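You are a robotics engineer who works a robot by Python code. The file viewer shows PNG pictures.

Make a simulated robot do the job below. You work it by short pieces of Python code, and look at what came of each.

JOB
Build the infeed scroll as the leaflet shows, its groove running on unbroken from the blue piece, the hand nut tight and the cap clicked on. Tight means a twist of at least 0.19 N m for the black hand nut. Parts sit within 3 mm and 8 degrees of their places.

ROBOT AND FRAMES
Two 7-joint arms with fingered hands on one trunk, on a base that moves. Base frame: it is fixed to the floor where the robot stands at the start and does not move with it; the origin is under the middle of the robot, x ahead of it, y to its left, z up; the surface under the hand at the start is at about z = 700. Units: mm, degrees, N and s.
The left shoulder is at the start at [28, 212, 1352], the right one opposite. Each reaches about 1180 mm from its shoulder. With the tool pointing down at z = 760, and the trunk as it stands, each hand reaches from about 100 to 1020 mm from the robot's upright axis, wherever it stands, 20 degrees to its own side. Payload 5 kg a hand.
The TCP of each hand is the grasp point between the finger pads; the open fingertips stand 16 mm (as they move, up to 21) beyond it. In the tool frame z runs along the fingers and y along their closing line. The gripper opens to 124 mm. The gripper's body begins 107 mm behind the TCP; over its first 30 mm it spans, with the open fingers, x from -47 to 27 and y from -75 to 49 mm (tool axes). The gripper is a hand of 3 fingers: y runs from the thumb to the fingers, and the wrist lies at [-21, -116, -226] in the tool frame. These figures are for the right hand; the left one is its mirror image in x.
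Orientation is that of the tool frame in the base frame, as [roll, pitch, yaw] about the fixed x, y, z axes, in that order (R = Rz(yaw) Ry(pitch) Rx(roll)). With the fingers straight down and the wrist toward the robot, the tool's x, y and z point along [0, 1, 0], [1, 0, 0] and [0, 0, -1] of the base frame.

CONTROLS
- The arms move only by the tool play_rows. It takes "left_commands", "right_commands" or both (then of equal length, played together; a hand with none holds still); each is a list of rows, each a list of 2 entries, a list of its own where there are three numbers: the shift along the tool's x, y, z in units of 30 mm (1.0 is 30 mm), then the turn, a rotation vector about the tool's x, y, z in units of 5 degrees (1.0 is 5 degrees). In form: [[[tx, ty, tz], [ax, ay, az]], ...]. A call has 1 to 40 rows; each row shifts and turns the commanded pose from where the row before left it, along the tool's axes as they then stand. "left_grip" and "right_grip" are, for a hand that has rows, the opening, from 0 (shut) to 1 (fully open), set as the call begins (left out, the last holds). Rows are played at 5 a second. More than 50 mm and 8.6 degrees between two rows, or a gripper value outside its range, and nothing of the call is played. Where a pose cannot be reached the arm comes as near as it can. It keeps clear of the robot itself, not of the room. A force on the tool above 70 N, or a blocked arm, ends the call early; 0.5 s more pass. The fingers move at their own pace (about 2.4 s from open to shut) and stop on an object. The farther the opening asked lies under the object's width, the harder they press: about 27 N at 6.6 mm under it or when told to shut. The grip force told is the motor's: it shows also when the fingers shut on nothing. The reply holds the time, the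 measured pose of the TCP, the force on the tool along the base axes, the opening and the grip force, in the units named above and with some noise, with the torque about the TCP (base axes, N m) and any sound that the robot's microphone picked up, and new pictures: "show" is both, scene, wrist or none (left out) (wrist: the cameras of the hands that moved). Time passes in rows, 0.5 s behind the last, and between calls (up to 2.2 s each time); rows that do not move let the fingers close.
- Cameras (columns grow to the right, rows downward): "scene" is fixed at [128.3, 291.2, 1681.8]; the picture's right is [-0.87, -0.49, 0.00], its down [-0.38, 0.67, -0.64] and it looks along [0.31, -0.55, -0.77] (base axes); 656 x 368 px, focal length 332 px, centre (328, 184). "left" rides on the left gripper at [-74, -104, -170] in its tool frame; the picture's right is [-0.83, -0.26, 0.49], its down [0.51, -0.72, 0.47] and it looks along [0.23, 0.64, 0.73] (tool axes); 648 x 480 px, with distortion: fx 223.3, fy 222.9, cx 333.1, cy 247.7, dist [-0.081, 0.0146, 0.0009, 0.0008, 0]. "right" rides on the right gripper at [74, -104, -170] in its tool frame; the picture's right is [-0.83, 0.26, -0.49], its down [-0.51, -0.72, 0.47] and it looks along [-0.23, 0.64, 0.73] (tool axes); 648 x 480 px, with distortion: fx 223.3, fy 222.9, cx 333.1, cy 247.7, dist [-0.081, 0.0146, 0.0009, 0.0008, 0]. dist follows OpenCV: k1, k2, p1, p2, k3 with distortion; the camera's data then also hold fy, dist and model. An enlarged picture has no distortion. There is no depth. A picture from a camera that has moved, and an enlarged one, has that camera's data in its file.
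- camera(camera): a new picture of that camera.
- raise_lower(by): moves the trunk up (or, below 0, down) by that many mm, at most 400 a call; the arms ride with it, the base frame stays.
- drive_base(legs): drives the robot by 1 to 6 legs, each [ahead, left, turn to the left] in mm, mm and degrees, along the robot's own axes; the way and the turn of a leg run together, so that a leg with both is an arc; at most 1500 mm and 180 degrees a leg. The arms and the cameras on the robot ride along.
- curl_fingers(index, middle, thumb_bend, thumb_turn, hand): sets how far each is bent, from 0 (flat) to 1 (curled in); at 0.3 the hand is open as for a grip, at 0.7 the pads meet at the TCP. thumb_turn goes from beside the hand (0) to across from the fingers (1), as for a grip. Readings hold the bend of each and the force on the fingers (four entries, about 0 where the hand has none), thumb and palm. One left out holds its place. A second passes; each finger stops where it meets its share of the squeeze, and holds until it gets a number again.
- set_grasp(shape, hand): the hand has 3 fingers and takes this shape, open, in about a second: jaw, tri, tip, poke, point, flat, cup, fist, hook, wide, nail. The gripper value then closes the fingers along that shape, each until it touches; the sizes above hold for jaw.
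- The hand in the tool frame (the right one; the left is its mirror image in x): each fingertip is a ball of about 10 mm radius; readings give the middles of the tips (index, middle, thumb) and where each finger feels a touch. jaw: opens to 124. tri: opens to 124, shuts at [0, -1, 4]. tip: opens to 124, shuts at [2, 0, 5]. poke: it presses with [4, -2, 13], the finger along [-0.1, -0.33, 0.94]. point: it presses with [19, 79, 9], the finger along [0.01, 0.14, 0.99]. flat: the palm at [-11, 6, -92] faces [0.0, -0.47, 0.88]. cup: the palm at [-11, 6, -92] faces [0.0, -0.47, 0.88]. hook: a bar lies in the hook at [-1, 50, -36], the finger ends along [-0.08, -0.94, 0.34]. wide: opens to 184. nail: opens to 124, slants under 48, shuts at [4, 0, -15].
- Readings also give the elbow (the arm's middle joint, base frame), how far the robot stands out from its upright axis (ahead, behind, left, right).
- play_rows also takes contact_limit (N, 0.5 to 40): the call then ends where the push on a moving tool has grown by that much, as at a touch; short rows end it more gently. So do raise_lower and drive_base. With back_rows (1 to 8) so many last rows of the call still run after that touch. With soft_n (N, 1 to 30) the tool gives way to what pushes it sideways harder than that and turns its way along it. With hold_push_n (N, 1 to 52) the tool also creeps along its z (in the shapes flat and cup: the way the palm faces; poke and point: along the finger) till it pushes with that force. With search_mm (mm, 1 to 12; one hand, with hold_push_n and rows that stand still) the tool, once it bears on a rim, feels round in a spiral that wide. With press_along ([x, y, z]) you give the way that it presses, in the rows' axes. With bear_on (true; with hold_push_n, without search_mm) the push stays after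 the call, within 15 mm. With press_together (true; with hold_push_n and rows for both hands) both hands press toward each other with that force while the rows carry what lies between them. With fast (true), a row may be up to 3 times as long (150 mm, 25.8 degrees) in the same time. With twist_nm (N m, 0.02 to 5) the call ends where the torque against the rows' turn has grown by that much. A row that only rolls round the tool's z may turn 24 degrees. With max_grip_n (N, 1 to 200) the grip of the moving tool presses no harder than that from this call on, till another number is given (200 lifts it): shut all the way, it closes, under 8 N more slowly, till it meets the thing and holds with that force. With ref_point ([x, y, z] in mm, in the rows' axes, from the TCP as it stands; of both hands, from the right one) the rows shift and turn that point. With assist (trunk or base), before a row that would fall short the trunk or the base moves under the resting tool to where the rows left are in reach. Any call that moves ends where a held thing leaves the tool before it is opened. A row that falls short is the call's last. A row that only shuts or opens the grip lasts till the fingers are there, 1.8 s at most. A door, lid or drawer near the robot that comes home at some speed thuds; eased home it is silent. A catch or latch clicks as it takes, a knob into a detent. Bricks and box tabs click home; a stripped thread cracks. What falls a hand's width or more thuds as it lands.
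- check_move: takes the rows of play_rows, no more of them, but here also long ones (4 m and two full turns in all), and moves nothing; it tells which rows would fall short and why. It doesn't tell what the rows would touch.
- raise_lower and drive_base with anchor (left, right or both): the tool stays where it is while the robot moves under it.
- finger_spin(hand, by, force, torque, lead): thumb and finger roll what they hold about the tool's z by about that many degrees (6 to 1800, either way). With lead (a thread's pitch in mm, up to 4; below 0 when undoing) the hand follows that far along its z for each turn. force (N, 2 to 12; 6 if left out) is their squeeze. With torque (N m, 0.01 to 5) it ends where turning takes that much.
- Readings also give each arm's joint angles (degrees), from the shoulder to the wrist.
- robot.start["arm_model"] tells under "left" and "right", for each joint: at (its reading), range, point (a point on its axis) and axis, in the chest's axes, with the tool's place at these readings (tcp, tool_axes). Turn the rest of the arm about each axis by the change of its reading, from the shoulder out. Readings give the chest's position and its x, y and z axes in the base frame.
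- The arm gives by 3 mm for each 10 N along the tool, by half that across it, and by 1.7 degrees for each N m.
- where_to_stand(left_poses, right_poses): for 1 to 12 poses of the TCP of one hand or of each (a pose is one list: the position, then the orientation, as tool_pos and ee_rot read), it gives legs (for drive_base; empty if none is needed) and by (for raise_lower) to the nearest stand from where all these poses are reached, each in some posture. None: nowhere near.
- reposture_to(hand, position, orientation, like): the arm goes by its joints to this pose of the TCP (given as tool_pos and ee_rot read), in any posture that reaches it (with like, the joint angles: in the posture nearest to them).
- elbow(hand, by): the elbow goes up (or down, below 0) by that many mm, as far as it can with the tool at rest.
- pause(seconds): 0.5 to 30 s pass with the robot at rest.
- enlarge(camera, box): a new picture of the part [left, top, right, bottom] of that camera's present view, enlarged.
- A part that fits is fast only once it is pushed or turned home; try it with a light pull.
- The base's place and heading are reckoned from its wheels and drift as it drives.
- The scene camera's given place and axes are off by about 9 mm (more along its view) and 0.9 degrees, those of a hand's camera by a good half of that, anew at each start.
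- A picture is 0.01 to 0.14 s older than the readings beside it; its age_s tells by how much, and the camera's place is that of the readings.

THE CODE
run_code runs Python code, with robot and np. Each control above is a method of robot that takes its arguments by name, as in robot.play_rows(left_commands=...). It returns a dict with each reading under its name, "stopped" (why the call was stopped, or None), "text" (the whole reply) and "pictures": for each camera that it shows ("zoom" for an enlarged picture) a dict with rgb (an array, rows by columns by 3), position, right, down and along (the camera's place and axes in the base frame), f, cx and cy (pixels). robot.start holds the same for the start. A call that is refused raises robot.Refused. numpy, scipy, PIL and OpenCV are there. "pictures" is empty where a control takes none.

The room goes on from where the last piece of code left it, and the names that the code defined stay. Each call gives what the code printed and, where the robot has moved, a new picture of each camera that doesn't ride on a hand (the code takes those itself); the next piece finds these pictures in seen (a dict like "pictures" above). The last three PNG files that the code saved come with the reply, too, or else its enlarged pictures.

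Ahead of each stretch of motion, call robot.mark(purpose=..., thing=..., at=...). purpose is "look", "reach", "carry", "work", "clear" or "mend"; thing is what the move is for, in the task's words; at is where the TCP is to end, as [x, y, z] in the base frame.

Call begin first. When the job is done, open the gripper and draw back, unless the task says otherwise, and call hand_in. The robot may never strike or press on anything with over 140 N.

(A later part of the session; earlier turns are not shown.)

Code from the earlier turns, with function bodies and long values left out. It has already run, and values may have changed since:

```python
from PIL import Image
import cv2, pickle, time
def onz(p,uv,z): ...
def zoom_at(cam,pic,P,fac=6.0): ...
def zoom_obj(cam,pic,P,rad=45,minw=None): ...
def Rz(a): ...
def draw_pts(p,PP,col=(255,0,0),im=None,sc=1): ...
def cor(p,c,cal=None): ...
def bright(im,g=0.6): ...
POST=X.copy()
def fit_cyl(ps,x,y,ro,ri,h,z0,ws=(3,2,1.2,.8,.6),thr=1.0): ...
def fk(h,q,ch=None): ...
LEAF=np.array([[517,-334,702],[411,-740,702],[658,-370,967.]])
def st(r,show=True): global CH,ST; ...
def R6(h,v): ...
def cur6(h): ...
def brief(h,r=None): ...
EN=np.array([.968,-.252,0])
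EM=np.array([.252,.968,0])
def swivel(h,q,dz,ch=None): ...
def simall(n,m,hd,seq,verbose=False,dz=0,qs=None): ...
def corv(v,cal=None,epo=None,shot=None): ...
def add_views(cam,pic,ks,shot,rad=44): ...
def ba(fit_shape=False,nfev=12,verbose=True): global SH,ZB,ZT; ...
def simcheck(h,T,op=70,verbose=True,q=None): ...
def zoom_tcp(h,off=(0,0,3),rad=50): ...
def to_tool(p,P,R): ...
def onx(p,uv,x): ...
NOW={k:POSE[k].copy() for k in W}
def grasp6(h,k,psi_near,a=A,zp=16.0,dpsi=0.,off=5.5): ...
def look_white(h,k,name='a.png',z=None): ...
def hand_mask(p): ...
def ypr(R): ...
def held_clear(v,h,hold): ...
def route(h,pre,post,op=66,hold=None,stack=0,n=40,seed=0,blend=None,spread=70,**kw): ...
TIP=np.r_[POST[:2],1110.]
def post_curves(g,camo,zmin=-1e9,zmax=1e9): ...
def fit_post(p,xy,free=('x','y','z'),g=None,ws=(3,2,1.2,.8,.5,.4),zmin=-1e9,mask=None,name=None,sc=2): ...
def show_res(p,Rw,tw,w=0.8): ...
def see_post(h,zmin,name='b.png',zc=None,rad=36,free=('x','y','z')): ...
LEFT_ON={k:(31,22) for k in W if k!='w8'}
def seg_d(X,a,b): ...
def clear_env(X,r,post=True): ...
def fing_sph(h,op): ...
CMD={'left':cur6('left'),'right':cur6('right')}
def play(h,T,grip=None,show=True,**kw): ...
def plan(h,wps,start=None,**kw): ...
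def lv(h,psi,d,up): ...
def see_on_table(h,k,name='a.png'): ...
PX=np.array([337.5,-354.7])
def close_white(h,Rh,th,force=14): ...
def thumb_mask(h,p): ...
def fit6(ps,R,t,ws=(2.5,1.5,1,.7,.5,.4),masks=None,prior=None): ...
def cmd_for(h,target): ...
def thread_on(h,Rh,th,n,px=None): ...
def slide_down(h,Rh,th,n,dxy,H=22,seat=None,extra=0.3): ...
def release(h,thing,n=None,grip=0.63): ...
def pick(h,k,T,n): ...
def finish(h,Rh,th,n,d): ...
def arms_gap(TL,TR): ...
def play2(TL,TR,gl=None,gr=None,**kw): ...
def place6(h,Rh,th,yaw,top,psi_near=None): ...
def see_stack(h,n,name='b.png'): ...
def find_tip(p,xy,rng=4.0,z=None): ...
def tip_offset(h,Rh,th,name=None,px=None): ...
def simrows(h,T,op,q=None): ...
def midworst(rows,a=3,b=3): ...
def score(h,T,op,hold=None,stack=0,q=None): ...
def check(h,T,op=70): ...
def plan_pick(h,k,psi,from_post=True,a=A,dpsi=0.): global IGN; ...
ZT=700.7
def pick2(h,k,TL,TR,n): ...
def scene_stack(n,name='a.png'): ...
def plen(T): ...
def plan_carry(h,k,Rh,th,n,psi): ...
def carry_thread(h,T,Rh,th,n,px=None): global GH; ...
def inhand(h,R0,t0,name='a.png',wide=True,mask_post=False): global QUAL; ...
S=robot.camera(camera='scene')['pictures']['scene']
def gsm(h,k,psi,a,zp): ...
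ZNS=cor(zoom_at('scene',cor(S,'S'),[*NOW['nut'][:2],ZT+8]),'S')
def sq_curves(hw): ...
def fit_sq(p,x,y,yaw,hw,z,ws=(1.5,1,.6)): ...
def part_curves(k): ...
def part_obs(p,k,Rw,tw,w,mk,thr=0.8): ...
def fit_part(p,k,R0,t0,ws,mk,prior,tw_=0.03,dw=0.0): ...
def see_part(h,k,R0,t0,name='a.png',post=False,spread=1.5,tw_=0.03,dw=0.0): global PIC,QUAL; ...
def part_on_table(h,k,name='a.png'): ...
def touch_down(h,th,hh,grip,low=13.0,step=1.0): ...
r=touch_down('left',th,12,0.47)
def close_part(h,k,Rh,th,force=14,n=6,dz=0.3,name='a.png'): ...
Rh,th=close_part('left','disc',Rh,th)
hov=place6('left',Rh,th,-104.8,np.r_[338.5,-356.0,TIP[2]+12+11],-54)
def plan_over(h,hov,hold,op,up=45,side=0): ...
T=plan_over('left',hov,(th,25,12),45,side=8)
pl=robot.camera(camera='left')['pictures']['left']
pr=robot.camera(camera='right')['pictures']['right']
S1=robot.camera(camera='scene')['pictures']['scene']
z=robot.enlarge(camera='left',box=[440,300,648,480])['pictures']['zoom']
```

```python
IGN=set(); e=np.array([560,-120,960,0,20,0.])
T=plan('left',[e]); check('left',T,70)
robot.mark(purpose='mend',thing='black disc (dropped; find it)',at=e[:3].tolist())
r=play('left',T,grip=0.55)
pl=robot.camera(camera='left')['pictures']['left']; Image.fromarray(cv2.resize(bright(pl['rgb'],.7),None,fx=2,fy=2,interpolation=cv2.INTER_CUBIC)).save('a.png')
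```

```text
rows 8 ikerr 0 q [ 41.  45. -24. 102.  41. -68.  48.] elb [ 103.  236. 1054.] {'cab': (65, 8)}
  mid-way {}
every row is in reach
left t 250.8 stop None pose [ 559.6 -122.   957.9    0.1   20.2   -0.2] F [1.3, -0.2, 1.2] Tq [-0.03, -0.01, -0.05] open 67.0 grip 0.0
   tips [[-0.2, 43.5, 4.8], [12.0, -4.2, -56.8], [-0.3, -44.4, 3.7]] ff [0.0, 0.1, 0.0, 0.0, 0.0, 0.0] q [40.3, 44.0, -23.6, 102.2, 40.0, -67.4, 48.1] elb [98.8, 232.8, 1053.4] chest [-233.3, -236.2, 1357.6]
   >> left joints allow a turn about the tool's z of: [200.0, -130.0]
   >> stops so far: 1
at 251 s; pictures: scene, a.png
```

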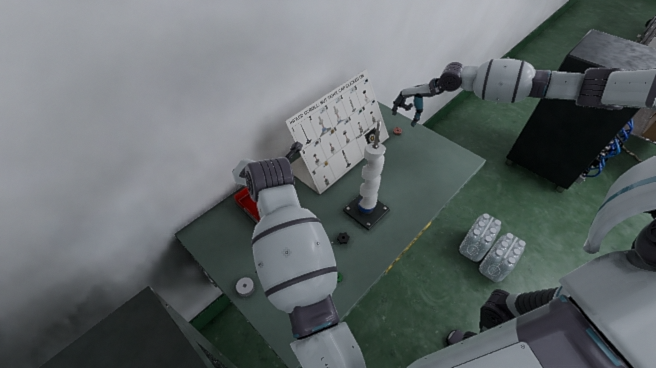

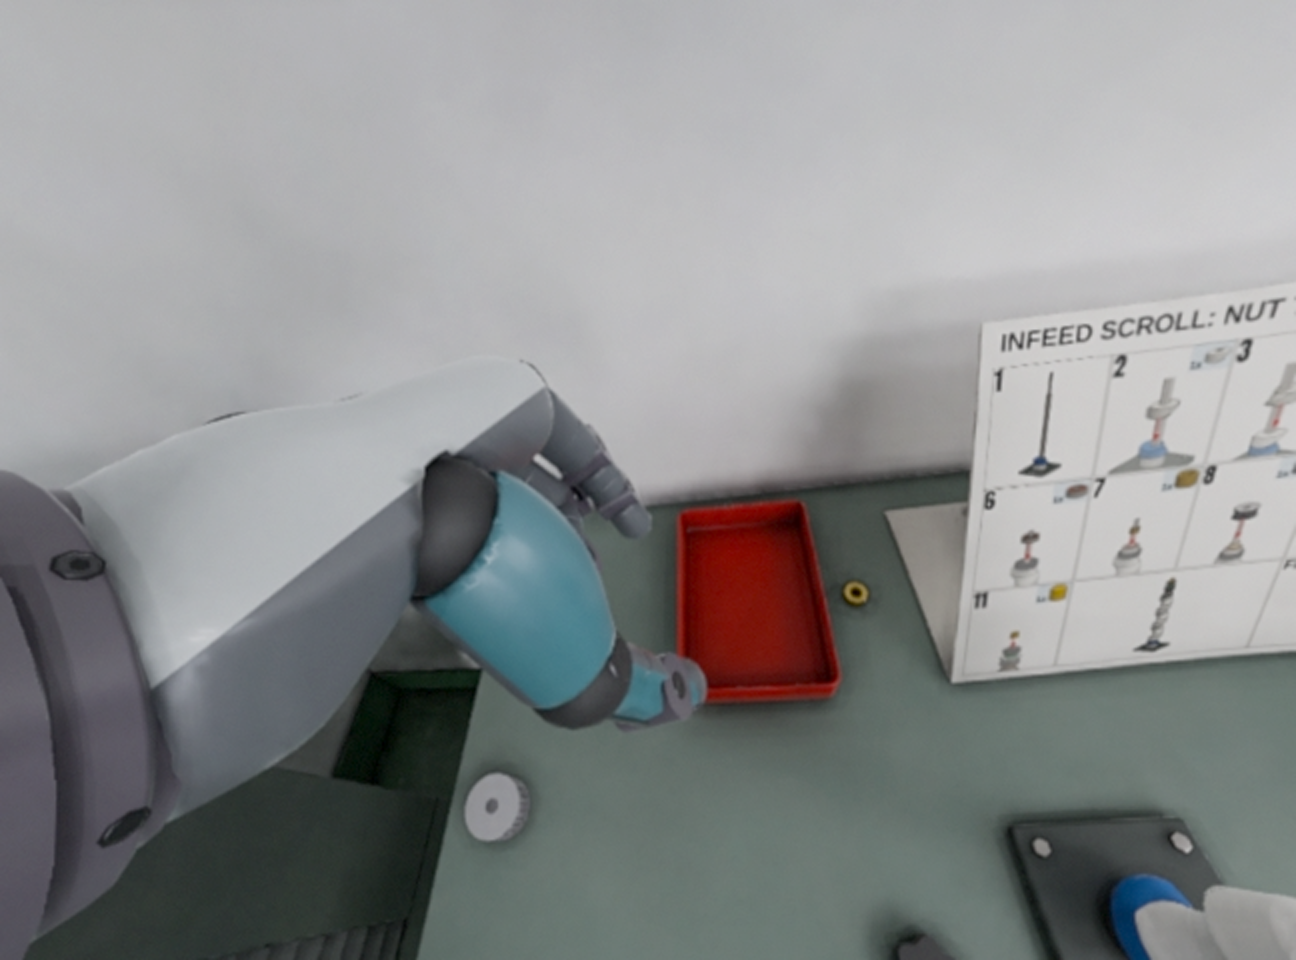

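```python
z=robot.enlarge(camera='left',box=[420,220,540,340])['pictures']['zoom']; Image.fromarray(cv2.resize(bright(z['rgb'],.6),None,fx=1.5,fy=1.5,interpolation=cv2.INTER_CUBIC)).save('a.png')
z=robot.enlarge(camera='scene',box=[330,180,656,368])['pictures']['zoom']; Image.fromarray(cv2.resize(bright(z['rgb'],.55),None,fx=2,fy=2,interpolation=cv2.INTER_CUBIC)).save('b.png')
z=robot.enlarge(camera='scene',box=[150,150,400,368])['pictures']['zoom']; Image.fromarray(cv2.resize(bright(z['rgb'],.55),None,fx=2,fy=2,interpolation=cv2.INTER_CUBIC)).save('c.png')
```

```text
at 251 s; pictures: a.png, b.png, c.png
```

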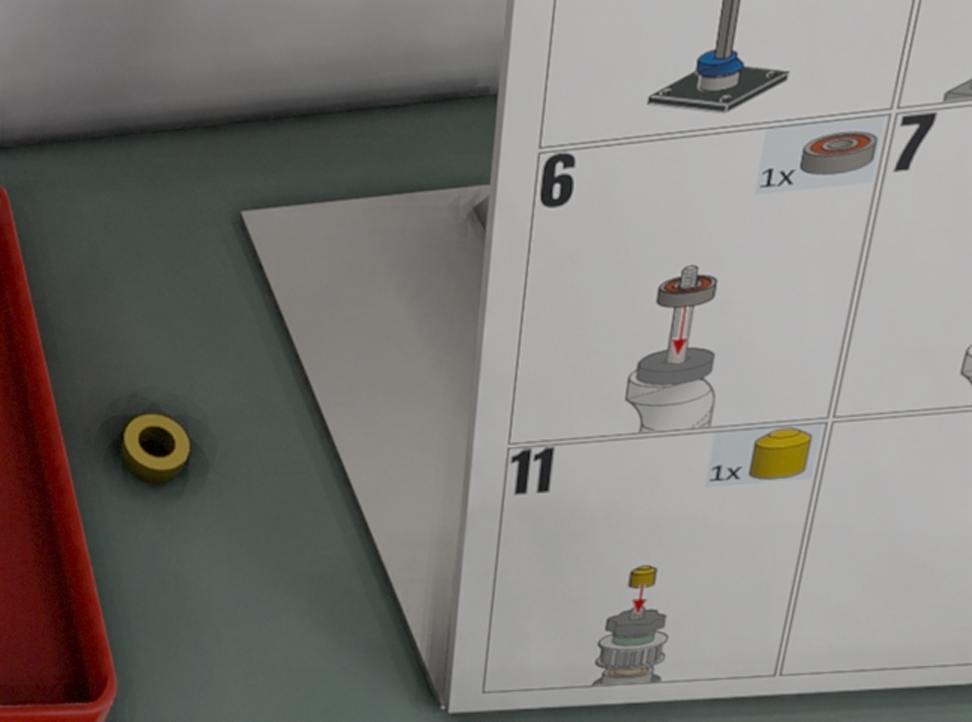

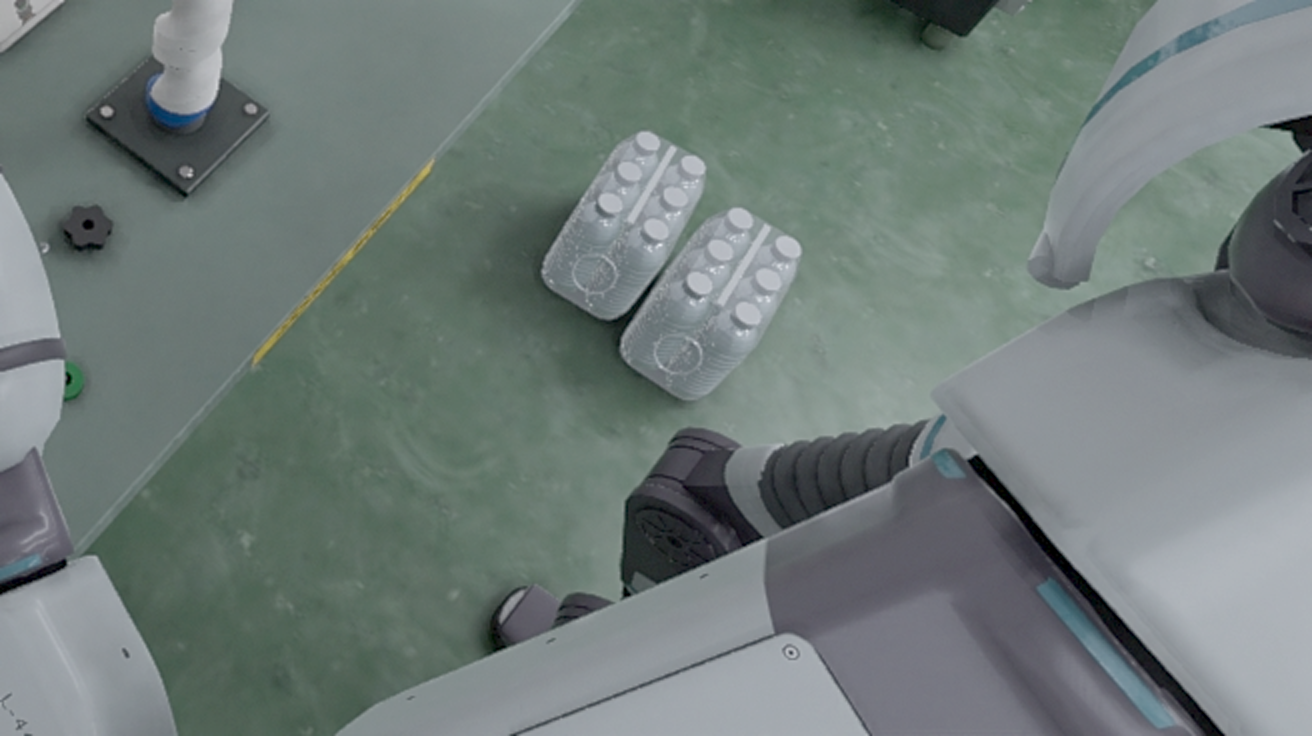

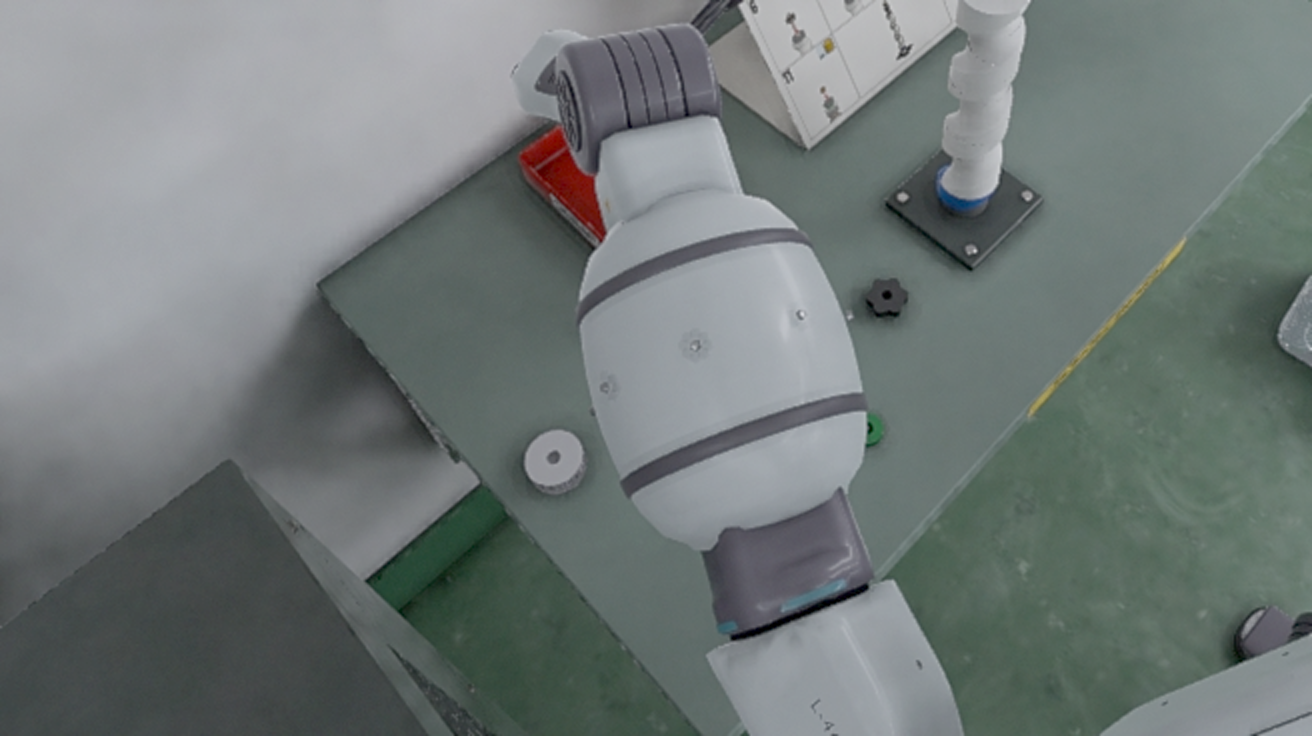

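```python
z=robot.enlarge(camera='left',box=[0,290,260,480])['pictures']['zoom']; Image.fromarray(cv2.resize(bright(z['rgb'],.45),None,fx=1.3,fy=1.3,interpolation=cv2.INTER_CUBIC)).save('a.png')
r_=robot.camera(camera='right'); print(r_['text'][-300:]); Image.fromarray(cv2.resize(bright(r_['pictures']['right']['rgb'],.6),None,fx=1.6,fy=1.6,interpolation=cv2.INTER_CUBIC)).save('b.png')
S2=robot.camera(camera='scene')['pictures']['scene']
dd=np.abs(cv2.GaussianBlur(S2['rgb'].astype(np.float32),(0,0),.7)-cv2.GaussianBlur(S['rgb'].astype(np.float32),(0,0),.7)).mean(2)
Image.fromarray(cv2.resize(np.clip(dd*8,0,255).astype(np.uint8),None,fx=2,fy=2)).save('c.png')
```

```text
taken
at 251 s; pictures: a.png, b.png, c.png
```

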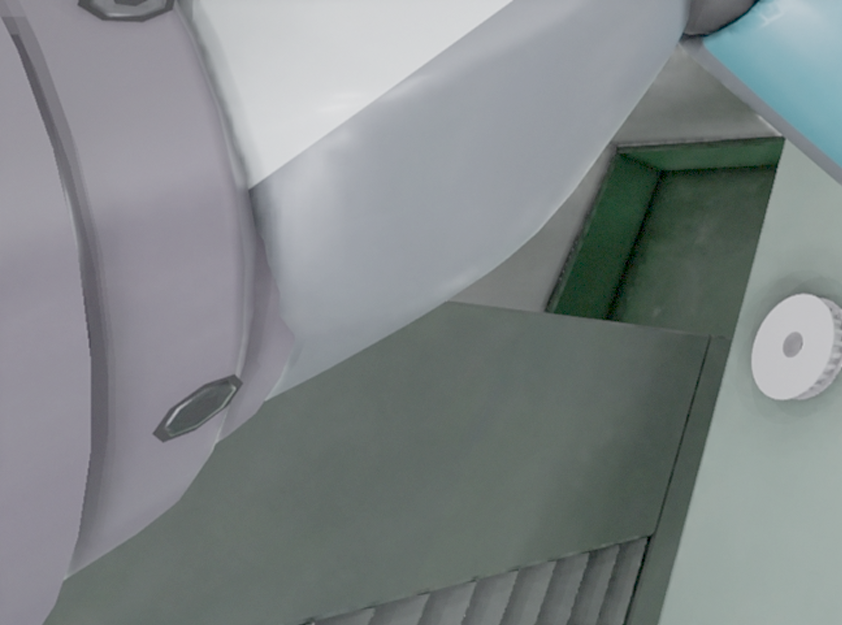

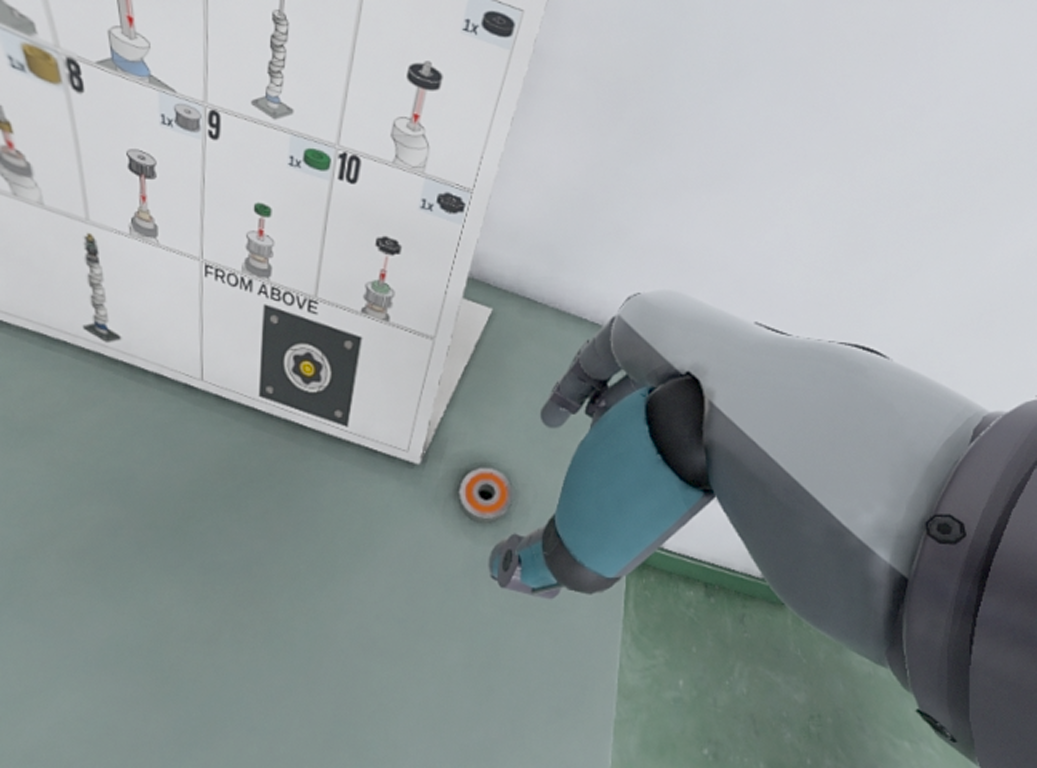

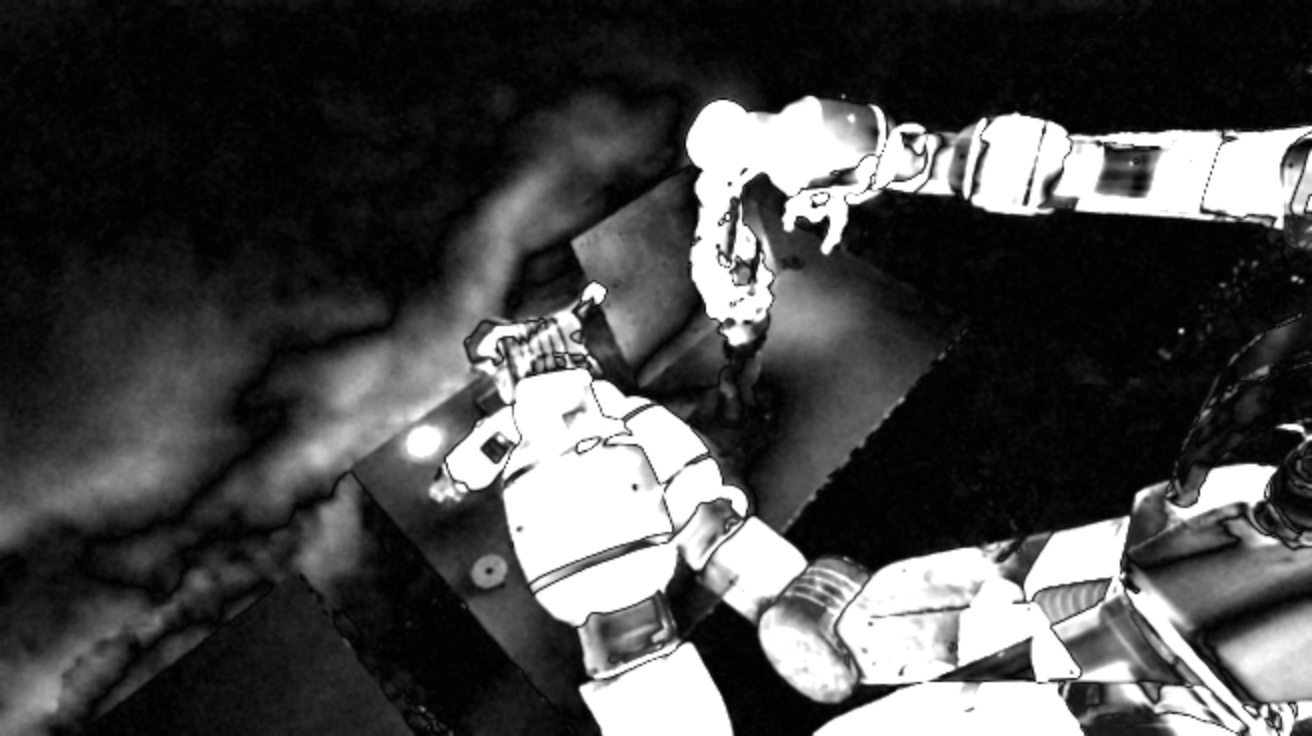

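```python
Sc=cor(S2,'S'); X=onz(Sc,np.array([[485,160],[176,234],[388,271],[380,102]]),ZT); print(np.c_[X@EN,X@EM])
x,y=NOW['nut'][:2]; p=cor(zoom_at('scene',Sc,[x,y,ZT+8]),'S'); print('nut px now/before',np.abs(p['rgb'][150:220,290:370].astype(int)-ZNS['rgb'][150:220,290:370]).mean())
print({k:v for k,v in ST.items() if 'stand' in k or 'robot' in k or 'base' in k})
for e in ([130,-100,900,-30,10,0],[130,-100,900,-30,10,-20],[130,-100,900,-30,10,20],[100,-100,850,-60,15,0],[80,-120,830,-80,20,0],[150,-60,950,0,20,0]):
    T=plan('left',[np.array(e,float)]); print(e,end=' '); simcheck('left',T,70)
    R=R6('left',np.array(e,float)); print('    cam',(R@[-74,-104,-170]+e[:3]).round(),(R@[.23,.64,.73]).round(2))
```

```text
[[ 224.71 -778.12]
 [ 824.96  257.83]
 [ 221.16 -128.66]
 [ 764.82 -787.98]]
nut px now/before 5.715
{'robot x, y, heading': [-236.9, -232.1, -14.0], 'stands out': [817.0, 260.0, 629.0, 662.0]}
[130, -100, 900, -30, 10, 0] rows 13 ikerr 36 q [-12.  74. -16. 142.  28. -43.  52.] elb [ -82.  416. 1212.] {'cab': (33, 5), 'lim4': (10, 10)}
    cam [  18.  -86. 1080.] [ 0.6  -0.23 -0.76]
[130, -100, 900, -30, 10, -20] rows 13 ikerr 28 q [-38.  53.   2. 142.   2. -24.  49.] elb [-267.  384. 1145.] {'cab': (28, 5), 'lim4': (10, 10)}
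    cam [ -31.  -67. 1035.] [ 0.81 -0.3  -0.5 ]
[130, -100, 900, -30, 10, 20] rows 13 ikerr 4 q [ 11.  67. -27. 142.  50. -73.  42.] elb [ -36.  379. 1148.] {'cab': (36, 7), 'lim4': (10, 12)}
    cam [  76. -114. 1105.] [ 0.34 -0.12 -0.93]
[100, -100, 850, -60, 15, 0] rows 14 ikerr 0 q [ -5.  77. -26. 137.  58. -33.   7.] elb [ -61.  415. 1224.] {'cab': (34, 6), 'lim4': (35, 14)}
    cam [  24.  -24. 1033.] [ 0.35 -0.54 -0.76]
[80, -120, 830, -80, 20, 0] rows 14 ikerr 0 q [  7.  68. -33. 130.  81. -49. -25.] elb [ -51.  385. 1151.] {'cab': (35, 6), 'lim4': (68, 14)}
    cam [  51.  -20. 1015.] [ 0.08 -0.64 -0.76]
[150, -60, 950, 0, 20, 0] rows 12 ikerr 68 q [-34.  60.  15. 142.  34. -46.  62.] elb [-205.  406. 1170.] {'cab': (30, 5), 'lim4': (10, 8)}
    cam [  46.  -71. 1135.] [ 0.64 -0.03 -0.76]
at 251 s; pictures: 581_zoom.png
```

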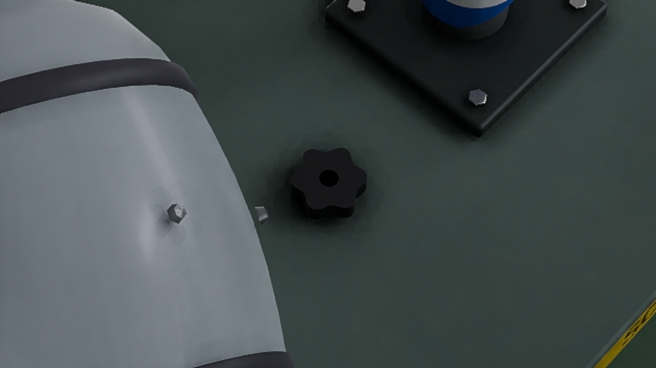

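```python
for e in ([140,-170,830,-40,15,20],[160,-200,830,-20,15,25],[150,-190,800,0,20,25],[200,-200,820,-10,20,25]):
  for mid in ([350,-200,900],[350,-150,980],[340,-220,820]):
    e=np.array(e,float); m=(CMD['left']+e)/2; m[:3]=mid
    T=plan('left',[m,e],blend=300); print(e,mid,end=' '); simcheck('left',T,70)
  R=R6('left',e); print('    cam',(R@[-74,-104,-170]+e[:3]).round(),(R@[.23,.64,.73]).round(2))
```

```text
[ 140. -170.  830.  -40.   15.   20.] [350, -200, 900] rows 13 ikerr 0 q [ 19.  55. -38. 132.  49. -72.  30.] elb [ -15.  318. 1064.] {'cab': (28, 12), 'lim4': (60, 13)}
[ 140. -170.  830.  -40.   15.   20.] [350, -150, 980] rows 13 ikerr 0 q [ 19.  54. -37. 132.  49. -72.  30.] elb [ -19.  316. 1060.] {'cab': (28, 11), 'lim4': (60, 13)}
[ 140. -170.  830.  -40.   15.   20.] [340, -220, 820] rows 13 ikerr 0 q [ 20.  55. -39. 132.  50. -71.  30.] elb [ -13.  319. 1067.] {'cab': (28, 12), 'lim4': (60, 13)}
    cam [  96. -161. 1038.] [ 0.26 -0.24 -0.93]
[ 160. -200.  830.  -20.   15.   25.] [350, -200, 900] rows 13 ikerr 0 q [ 21.  48. -37. 130.  44. -80.  49.] elb [ -12.  281. 1025.] {'cab': (41, 11), 'lim4': (68, 13)}
[ 160. -200.  830.  -20.   15.   25.] [350, -150, 980] rows 13 ikerr 0 q [ 20.  48. -37. 130.  43. -80.  49.] elb [ -13.  280. 1025.] {'cab': (35, 9), 'lim4': (68, 11)}
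[ 160. -200.  830.  -20.   15.   25.] [340, -220, 820] rows 13 ikerr 0 q [ 21.  48. -37. 130.  44. -80.  49.] elb [ -12.  281. 1025.] {'cab': (41, 12), 'lim4': (68, 13)}
    cam [ 132. -211. 1040.] [ 0.25 -0.11 -0.96]
[ 150. -190.  800.    0.   20.   25.] [350, -200, 900] rows 13 ikerr 0 q [  8.  48. -30. 131.  34. -72.  65.] elb [ -83.  299. 1018.] {'cab': (35, 13), 'f_table': (66, 13), 'lim4': (63, 12)}
[ 150. -190.  800.    0.   20.   25.] [350, -150, 980] rows 13 ikerr 0 q [  7.  48. -30. 131.  34. -72.  65.] elb [ -84.  298. 1017.] {'cab': (33, 8), 'f_table': (66, 13), 'lim4': (60, 10)}
[ 150. -190.  800.    0.   20.   25.] [340, -220, 820] rows 13 ikerr 0 q [  7.  48. -30. 131.  34. -72.  65.] elb [ -84.  298. 1018.] {'cab': (36, 12), 'f_table': (66, 13), 'lim4': (63, 13)}
    cam [ 128. -192. 1011.] [ 0.27 -0.1  -0.95]
[ 200. -200.  820.  -10.   20.   25.] [350, -200, 900] rows 12 ikerr 0 q [ 18.  48. -32. 126.  45. -74.  53.] elb [ -26.  281. 1020.] {'cab': (40, 11)}
[ 200. -200.  820.  -10.   20.   25.] [350, -150, 980] rows 12 ikerr 0 q [ 18.  47. -32. 126.  45. -75.  53.] elb [ -27.  280. 1019.] {'cab': (36, 7)}
[ 200. -200.  820.  -10.   20.   25.] [340, -220, 820] rows 12 ikerr 0 q [ 18.  48. -32. 126.  45. -74.  53.] elb [ -26.  281. 1020.] {'cab': (40, 11)}
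    cam [ 178. -198. 1031.] [ 0.25 -0.15 -0.95]
at 251 s; pictures: none, as the robot has not moved
```

```python
e=np.array([300,-190,880,-12,17,18.]); T=plan('left',[e]); check('left',T,70)
robot.mark(purpose='mend',thing='black disc (dropped; find it)',at=e[:3].tolist())
r=play('left',T)
pl=robot.camera(camera='left')['pictures']['left']; Image.fromarray(cv2.resize(bright(pl['rgb'],.6),None,fx=2,fy=2,interpolation=cv2.INTER_CUBIC)).save('a.png')
```

```text
rows 9 ikerr 0 q [ 28.  48. -31. 122.  47. -78.  49.] elb [  30.  267. 1035.] {'cab': (47, 8)}
  mid-way {'cab': 48}
every row is in reach
left t 253.1 stop None pose [ 299.1 -192.6  877.6  -11.9   17.    17.6] F [-0.2, 0.0, -0.2] Tq [-0.02, 0.01, -0.04] open 67.3 grip 0.0
   tips [[-0.2, 43.5, 4.8], [12.0, -4.2, -56.8], [-0.3, -44.4, 3.7]] ff [0.1, 0.0, 0.0, 0.0, 0.0, 0.1] q [27.9, 47.2, -30.9, 122.6, 46.2, -78.1, 49.9] elb [28.5, 265.4, 1032.4] chest [-233.3, -236.0, 1357.8]
   >> left joints allow a turn about the tool's z of: [220.0, -110.0]
   >> stops so far: 1
at 253 s; pictures: scene, a.png
```

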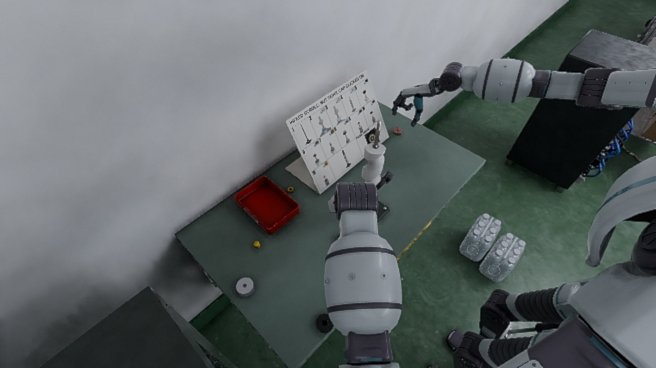

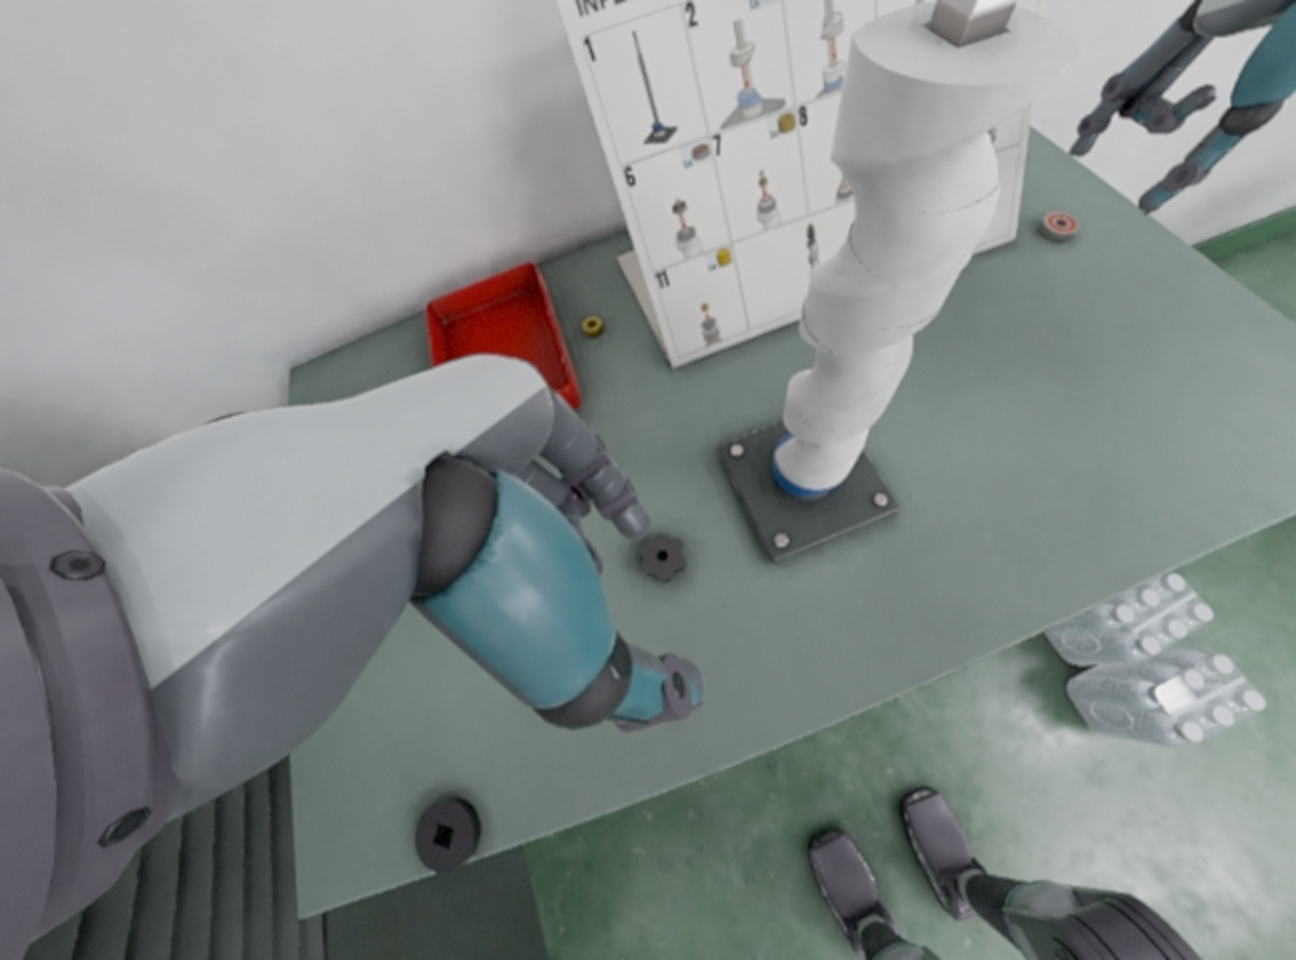

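```python
plc=cor(pl,'L'); X=onz(plc,np.array([[222,417]]),ZT+12)[0]; print(X)
pa=cor(zoom_obj('left',plc,X,55),'L'); pb=cor(zoom_at('scene',Sc,X),'S')
for p in (pa,pb):
    v,e=fit_cyl([p],X[0],X[1],25,0,12,ZT,ws=(6,4,3,2,1.2,.8)); print(v,e)
    if p is pa: va=v
best=min((fit_sq(pa,va[0],va[1],yw,7.4,ZT+12,ws=(2,1.2,.8)) for yw in range(0,90,10)),key=lambda o:o[1]+(56-o[2])*.01); print(best)
def ov(p,v,yaw,sc):
    Pp,Q,tag=part_curves('disc'); return bright(draw_pts(p,Pp@Rz(yaw).T+np.r_[v[:2],ZT+12],sc=sc),.5)
Image.fromarray(ov(pa,va,best[0][2],1.5)).save('a.png'); Image.fromarray(ov(pb,v,best[0][2],2)).save('b.png')
```

```text
[279.79  53.83 712.7 ]
[278.99  54.95  25.1    0.    11.89] 0.028546319736217178
[277.96  51.75  26.73   0.     0.19] 0.1828946856679935
(array([278.95,  54.91,  43.32,   7.39]), np.float64(0.02613519842223852), np.int64(56))
at 253 s; pictures: a.png, b.png
```

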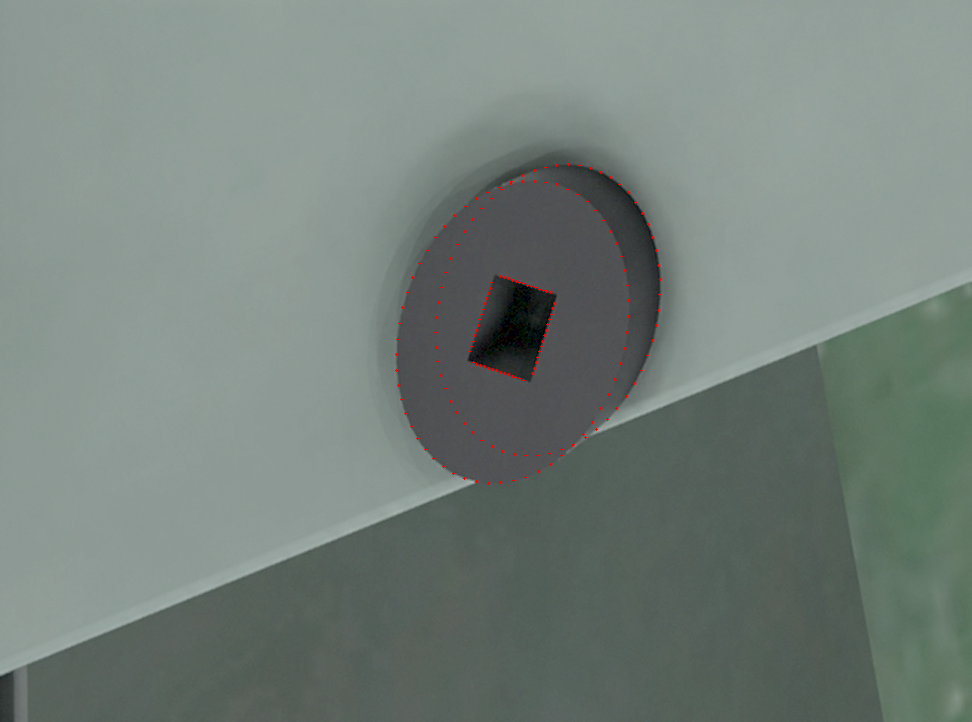

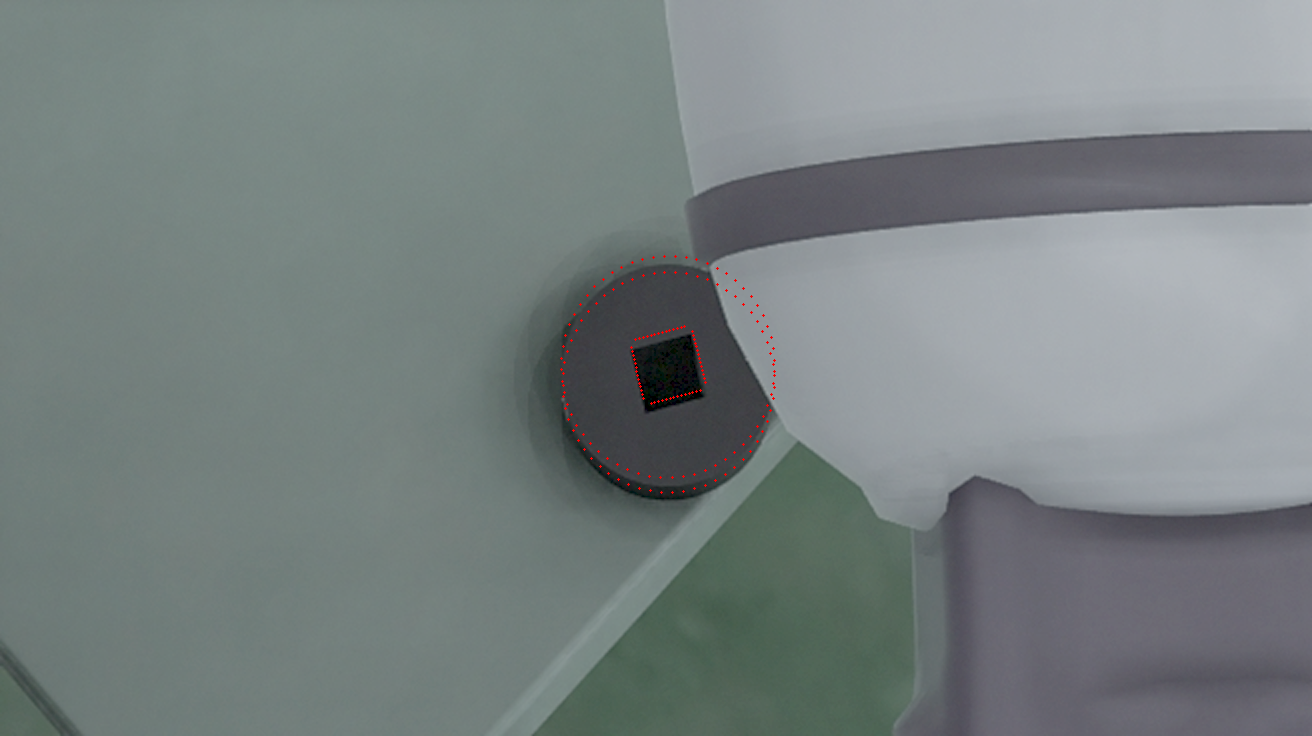

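```python
E=onz(pa,np.array([[0,675],[970,281],[0,665],[970,268]])/1.5,ZT); print('edge n',E@EN,'m',E@EM); NOW['disc']=np.array([279.0,54.9,43.3]); print(np.r_[NOW['disc'][:2],0]@np.c_[EN,EM])
LEFT_ON['disc']=(25,12); IGN={'disc'}; c=CMD['left']; q0=np.array(ST['left_joint angles'],float)
for dz in (0,-90):
  qs=swivel('left',q0,dz) if dz else q0
  print('elbow',fk('left',qs)[2][3].round(),qs.round())
  for psi,a in ((-14,0),(-30,0),(-40,0),(5,0),(-30,12),(-14,12)):
    g=gsm('left','disc',psi,a,10)
    T=plan('left',[g+[0,0,50,0,0,0],g],blend=[40])
    print(psi,a,end=' '); q,_,_=simcheck('left',T,66,q=qs)
    hov=g.copy(); hov[:3]=[*PX,TIP[2]+25]; hov[3]+=-14.8-43.3
    T2=plan('left',[g+[10,0,45,0,0,0],(g+hov)/2+[0,0,100,0,0,0],hov+[0,40,10,0,0,0],hov,hov-[0,0,100,0,0,0]],start=g,blend=[30,400,30,1])
    print('    ',hov[3].round(),end=' '); simcheck('left',T2,45,q=q)
```

```text
edge n [232.59 230.75 234.21 232.87] m [246.65  34.47 246.62  33.88]
[256.24 123.45]
elbow [  30.  266. 1033.] [ 28.  47. -31. 123.  46. -78.  50.]
-14 0 rows 10 ikerr 0 q [ -8.  63. -20. 116.  13. -41.  54.] elb [-112.  386. 1129.] {'cab': (28, 3), 'f_table': (-3, 10)}
     -72 rows 19 ikerr 0 q [ 57.  36. -45. 118.  60. -80.   3.] elb [ 188.  144. 1080.] {'cab': (51, 0), 'f_post': (-6, 19), 'f_table': (-3, 0), 'f_stack': (2, 19), 'lim4': (44, 9)}
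-30 0 rows 10 ikerr 0 q [ -5.  68. -24. 113.  27. -29.  35.] elb [ -87.  397. 1160.] {'cab': (30, 3), 'f_table': (-3, 10)}
     -88 rows 19 ikerr 0 q [ 59.  36. -46. 114.  71. -79. -15.] elb [ 198.  141. 1091.] {'cab': (48, 0), 'f_post': (-6, 19), 'f_table': (-3, 0), 'f_stack': (2, 19), 'lim4': (63, 9)}
-40 0 rows 10 ikerr 0 q [ -1.  71. -29. 111.  41. -24.  17.] elb [ -67.  401. 1178.] {'cab': (31, 3), 'f_table': (-3, 10)}
     -98 rows 19 ikerr 0 q [ 61.  35. -47. 111.  78. -81. -26.] elb [ 206.  133. 1097.] {'cab': (41, 0), 'f_post': (-6, 19), 'f_table': (-3, 0), 'f_stack': (2, 19)}
5 0 rows 10 ikerr 0 q [ -7.  58. -20. 118.   5. -56.  71.] elb [-125.  366. 1093.] {'cab': (27, 3), 'f_table': (-3, 10)}
     -53 rows 19 ikerr 0 q [ 54.  33. -44. 123.  45. -86.  22.] elb [ 177.  130. 1059.] {'cab': (36, 0), 'f_post': (-5, 19), 'f_table': (-3, 0), 'f_stack': (2, 19), 'lim4': (29, 9)}
-30 12 rows 10 ikerr 0 q [ -3.  71. -26. 107.  58. -20.  15.] elb [ -71.  402. 1179.] {'cab': (26, 10), 'f_table': (-3, 10)}
     -88 rows 19 ikerr 0 q [ 60.  34. -45. 107.  82. -82. -15.] elb [ 204.  127. 1091.] {'cab': (26, 0), 'f_post': (1, 17), 'f_table': (-3, 0), 'f_stack': (2, 19)}
-14 12 rows 10 ikerr 0 q [-12.  64. -15. 112.  30. -28.  46.] elb [-119.  393. 1142.] {'cab': (28, 3), 'f_table': (-3, 10)}
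     -72 rows 19 ikerr 0 q [ 57.  36. -44. 113.  72. -78.   2.] elb [ 189.  146. 1083.] {'cab': (42, 0), 'f_post': (1, 17), 'f_table': (-3, 0), 'f_stack': (2, 19), 'lim4': (68, 9)}
elbow [-32. 175. 943.] [ 19.  31. -14. 123.  38. -91.  36.]
-14 0 rows 10 ikerr 0 q [-14.  40.   2. 116.  24. -49.  20.] elb [-221.  296. 1011.] {'cab': (52, 6), 'f_table': (-3, 10)}
     -72 rows 19 ikerr 0 q [ 51.  29. -36. 118.  56. -87.  -2.] elb [ 163.  107. 1032.] {'cab': (28, 7), 'f_post': (-6, 19), 'f_table': (-3, 0), 'f_stack': (2, 19), 'lim4': (44, 9)}
-30 0 rows 10 ikerr 0 q [-14.  46.   0. 113.  41. -43.   0.] elb [-196.  326. 1039.] {'cab': (40, 6), 'f_table': (-3, 10)}
     -88 rows 19 ikerr 0 q [ 54.  30. -38. 114.  67. -86. -17.] elb [ 179.  110. 1050.] {'cab': (27, 6), 'f_post': (-6, 19), 'f_table': (-3, 0), 'f_stack': (2, 19), 'lim4': (63, 9)}
-40 0 rows 10 ikerr 0 q [-12.  49.  -1. 111.  52. -42. -14.] elb [-177.  340. 1055.] {'cab': (36, 6), 'f_table': (-3, 10)}
     -98 rows 19 ikerr 0 q [ 56.  30. -39. 111.  74. -88. -27.] elb [ 188.  104. 1058.] {'cab': (31, 6), 'f_post': (-6, 19), 'f_table': (-3, 0), 'f_stack': (2, 19)}
5 0 rows 10 ikerr 0 q [-12.  34.   1. 118.   8. -59.  40.] elb [-235.  258.  980.] {'f_table': (-3, 10)}
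     -53 rows 19 ikerr 0 q [ 47.  25. -34. 123.  40. -93.  14.] elb [ 142.   81. 1002.] {'cab': (49, 7), 'f_post': (-5, 19), 'f_table': (-3, 0), 'f_stack': (2, 19), 'lim4': (29, 9), 'lim6': (56, 14)}
-30 12 rows 10 ikerr 0 q [-12.  44.   5. 107.  61. -46. -13.] elb [-195.  316. 1028.] {'cab': (43, 6), 'f_table': (-3, 10)}
     -88 rows 19 ikerr 0 q [ 55.  29. -36. 107.  77. -89. -16.] elb [ 185.   95. 1051.] {'cab': (25, 6), 'f_post': (1, 17), 'f_table': (-3, 0), 'f_stack': (2, 19)}
-14 12 rows 10 ikerr 0 q [-15.  39.   7. 112.  44. -45.   9.] elb [-228.  293. 1009.] {'cab': (59, 6), 'f_table': (-3, 10)}
     -72 rows 19 ikerr 0 q [ 51.  30. -34. 113.  67. -86.  -1.] elb [ 167.  109. 1036.] {'cab': (28, 7), 'f_post': (1, 17), 'f_table': (-3, 0), 'f_stack': (2, 19), 'lim4': (68, 9)}
at 253 s; pictures: none, as the robot has not moved
```

```python
g=gsm('left','disc',5,0,10); g[5]=-3.5
robot.mark(purpose='mend',thing='black disc (pick up again)',at=g[:3].tolist())
r=st(robot.elbow(hand='left',by=-90)); brief('left')
r=st(robot.set_grasp(shape='tri',hand='left')); brief('left')
CMD['left']=cur6('left')
T=plan('left',[g+[-8,-15,60,0,0,0],g+[0,0,9,0,0,0]],blend=[45],eout=4); check('left',T,80)
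```

```text
left t 254.5 stop None pose [ 299.3 -192.4  877.5  -12.    16.9   17.8] F [-0.5, -0.1, -0.2] Tq [0.01, -0.02, -0.03] open 67.3 grip 0.0
   tips [[-0.2, 43.5, 4.8], [12.0, -4.2, -56.8], [-0.3, -44.4, 3.7]] ff [0.0, 0.1, 0.0, 0.0, 0.0, 0.0] q [19.7, 32.0, -15.0, 122.6, 39.4, -90.1, 36.9] elb [-26.0, 184.8, 949.3] chest [-232.8, -235.9, 1357.3]
   >> stops so far: 1
left t 255.4 stop None pose [ 299.3 -192.7  877.7  -12.    16.9   17.8] F [-0.5, -0.6, -0.9] Tq [0.02, 0.03, 0.01] open 113.1 grip 0.1
   tips [[-12.4, 69.0, 3.3], [12.5, 66.5, 5.2], [0.1, -70.3, 2.4]] ff [0.0, 0.0, 0.0, 0.0, 0.1, 0.1] q [19.8, 32.1, -15.1, 122.6, 39.4, -90.1, 37.0] elb [-19.6, 183.5, 948.8] chest [-233.0, -236.2, 1357.3]
   >> stops so far: 1
rows 10 ikerr 0 q [-14.  36.   0. 119.   5. -56.  44.] elb [-238.  271.  991.] {'f_table': (2, 10)}
  mid-way {'f_table': 47}
every row is in reach
at 256 s; pictures: scene
```

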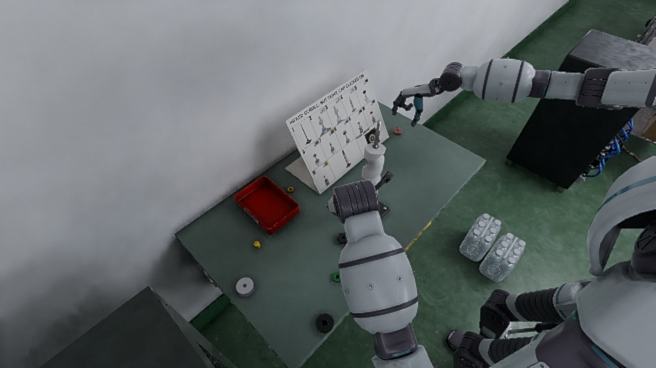

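```python
r=play('left',T,grip=0.58); assert not r['stopped']
Rh,th=part_on_table('left','disc','a.png')
z=zoom_tcp('left',off=(0,0,3),rad=62); Image.fromarray(bright(z['rgb'],.6)).save('b.png')
z=zoom_at('scene',Sc,[*NOW['disc'][:2],ZT+20]); Image.fromarray(cv2.resize(bright(z['rgb'],.6),None,fx=1.6,fy=1.6,interpolation=cv2.INTER_CUBIC)).save('c.png')
```

```text
left t 259.8 stop None pose [279.5  54.6 722.2   4.9  -0.1  -2.9] F [0.5, 0.1, 0.0] Tq [0.0, -0.02, 0.0] open 71.8 grip 0.0
   tips [[-11.5, 46.4, 5.5], [11.8, 46.4, 4.5], [-0.3, -47.0, 3.8]] ff [0.0, 0.0, 0.0, 0.0, 0.1, 0.1] q [-14.2, 35.0, 0.8, 119.7, 4.9, -56.4, 43.2] elb [-243.9, 268.9, 990.2] chest [-232.9, -236.1, 1357.3]
   >> left joints allow a turn about the tool's z of: [60.0, -270.0]
   >> stops so far: 1
disc in hand t [-0.97 -3.59  7.9 ] | base [276.41  53.38 714.12] ypr [43.48 -0.04  0.07] fit 0.017 n 102 q 87
   off by [-2.59 -1.52  1.42]
at 260 s; pictures: scene, a.png, b.png, c.png
```

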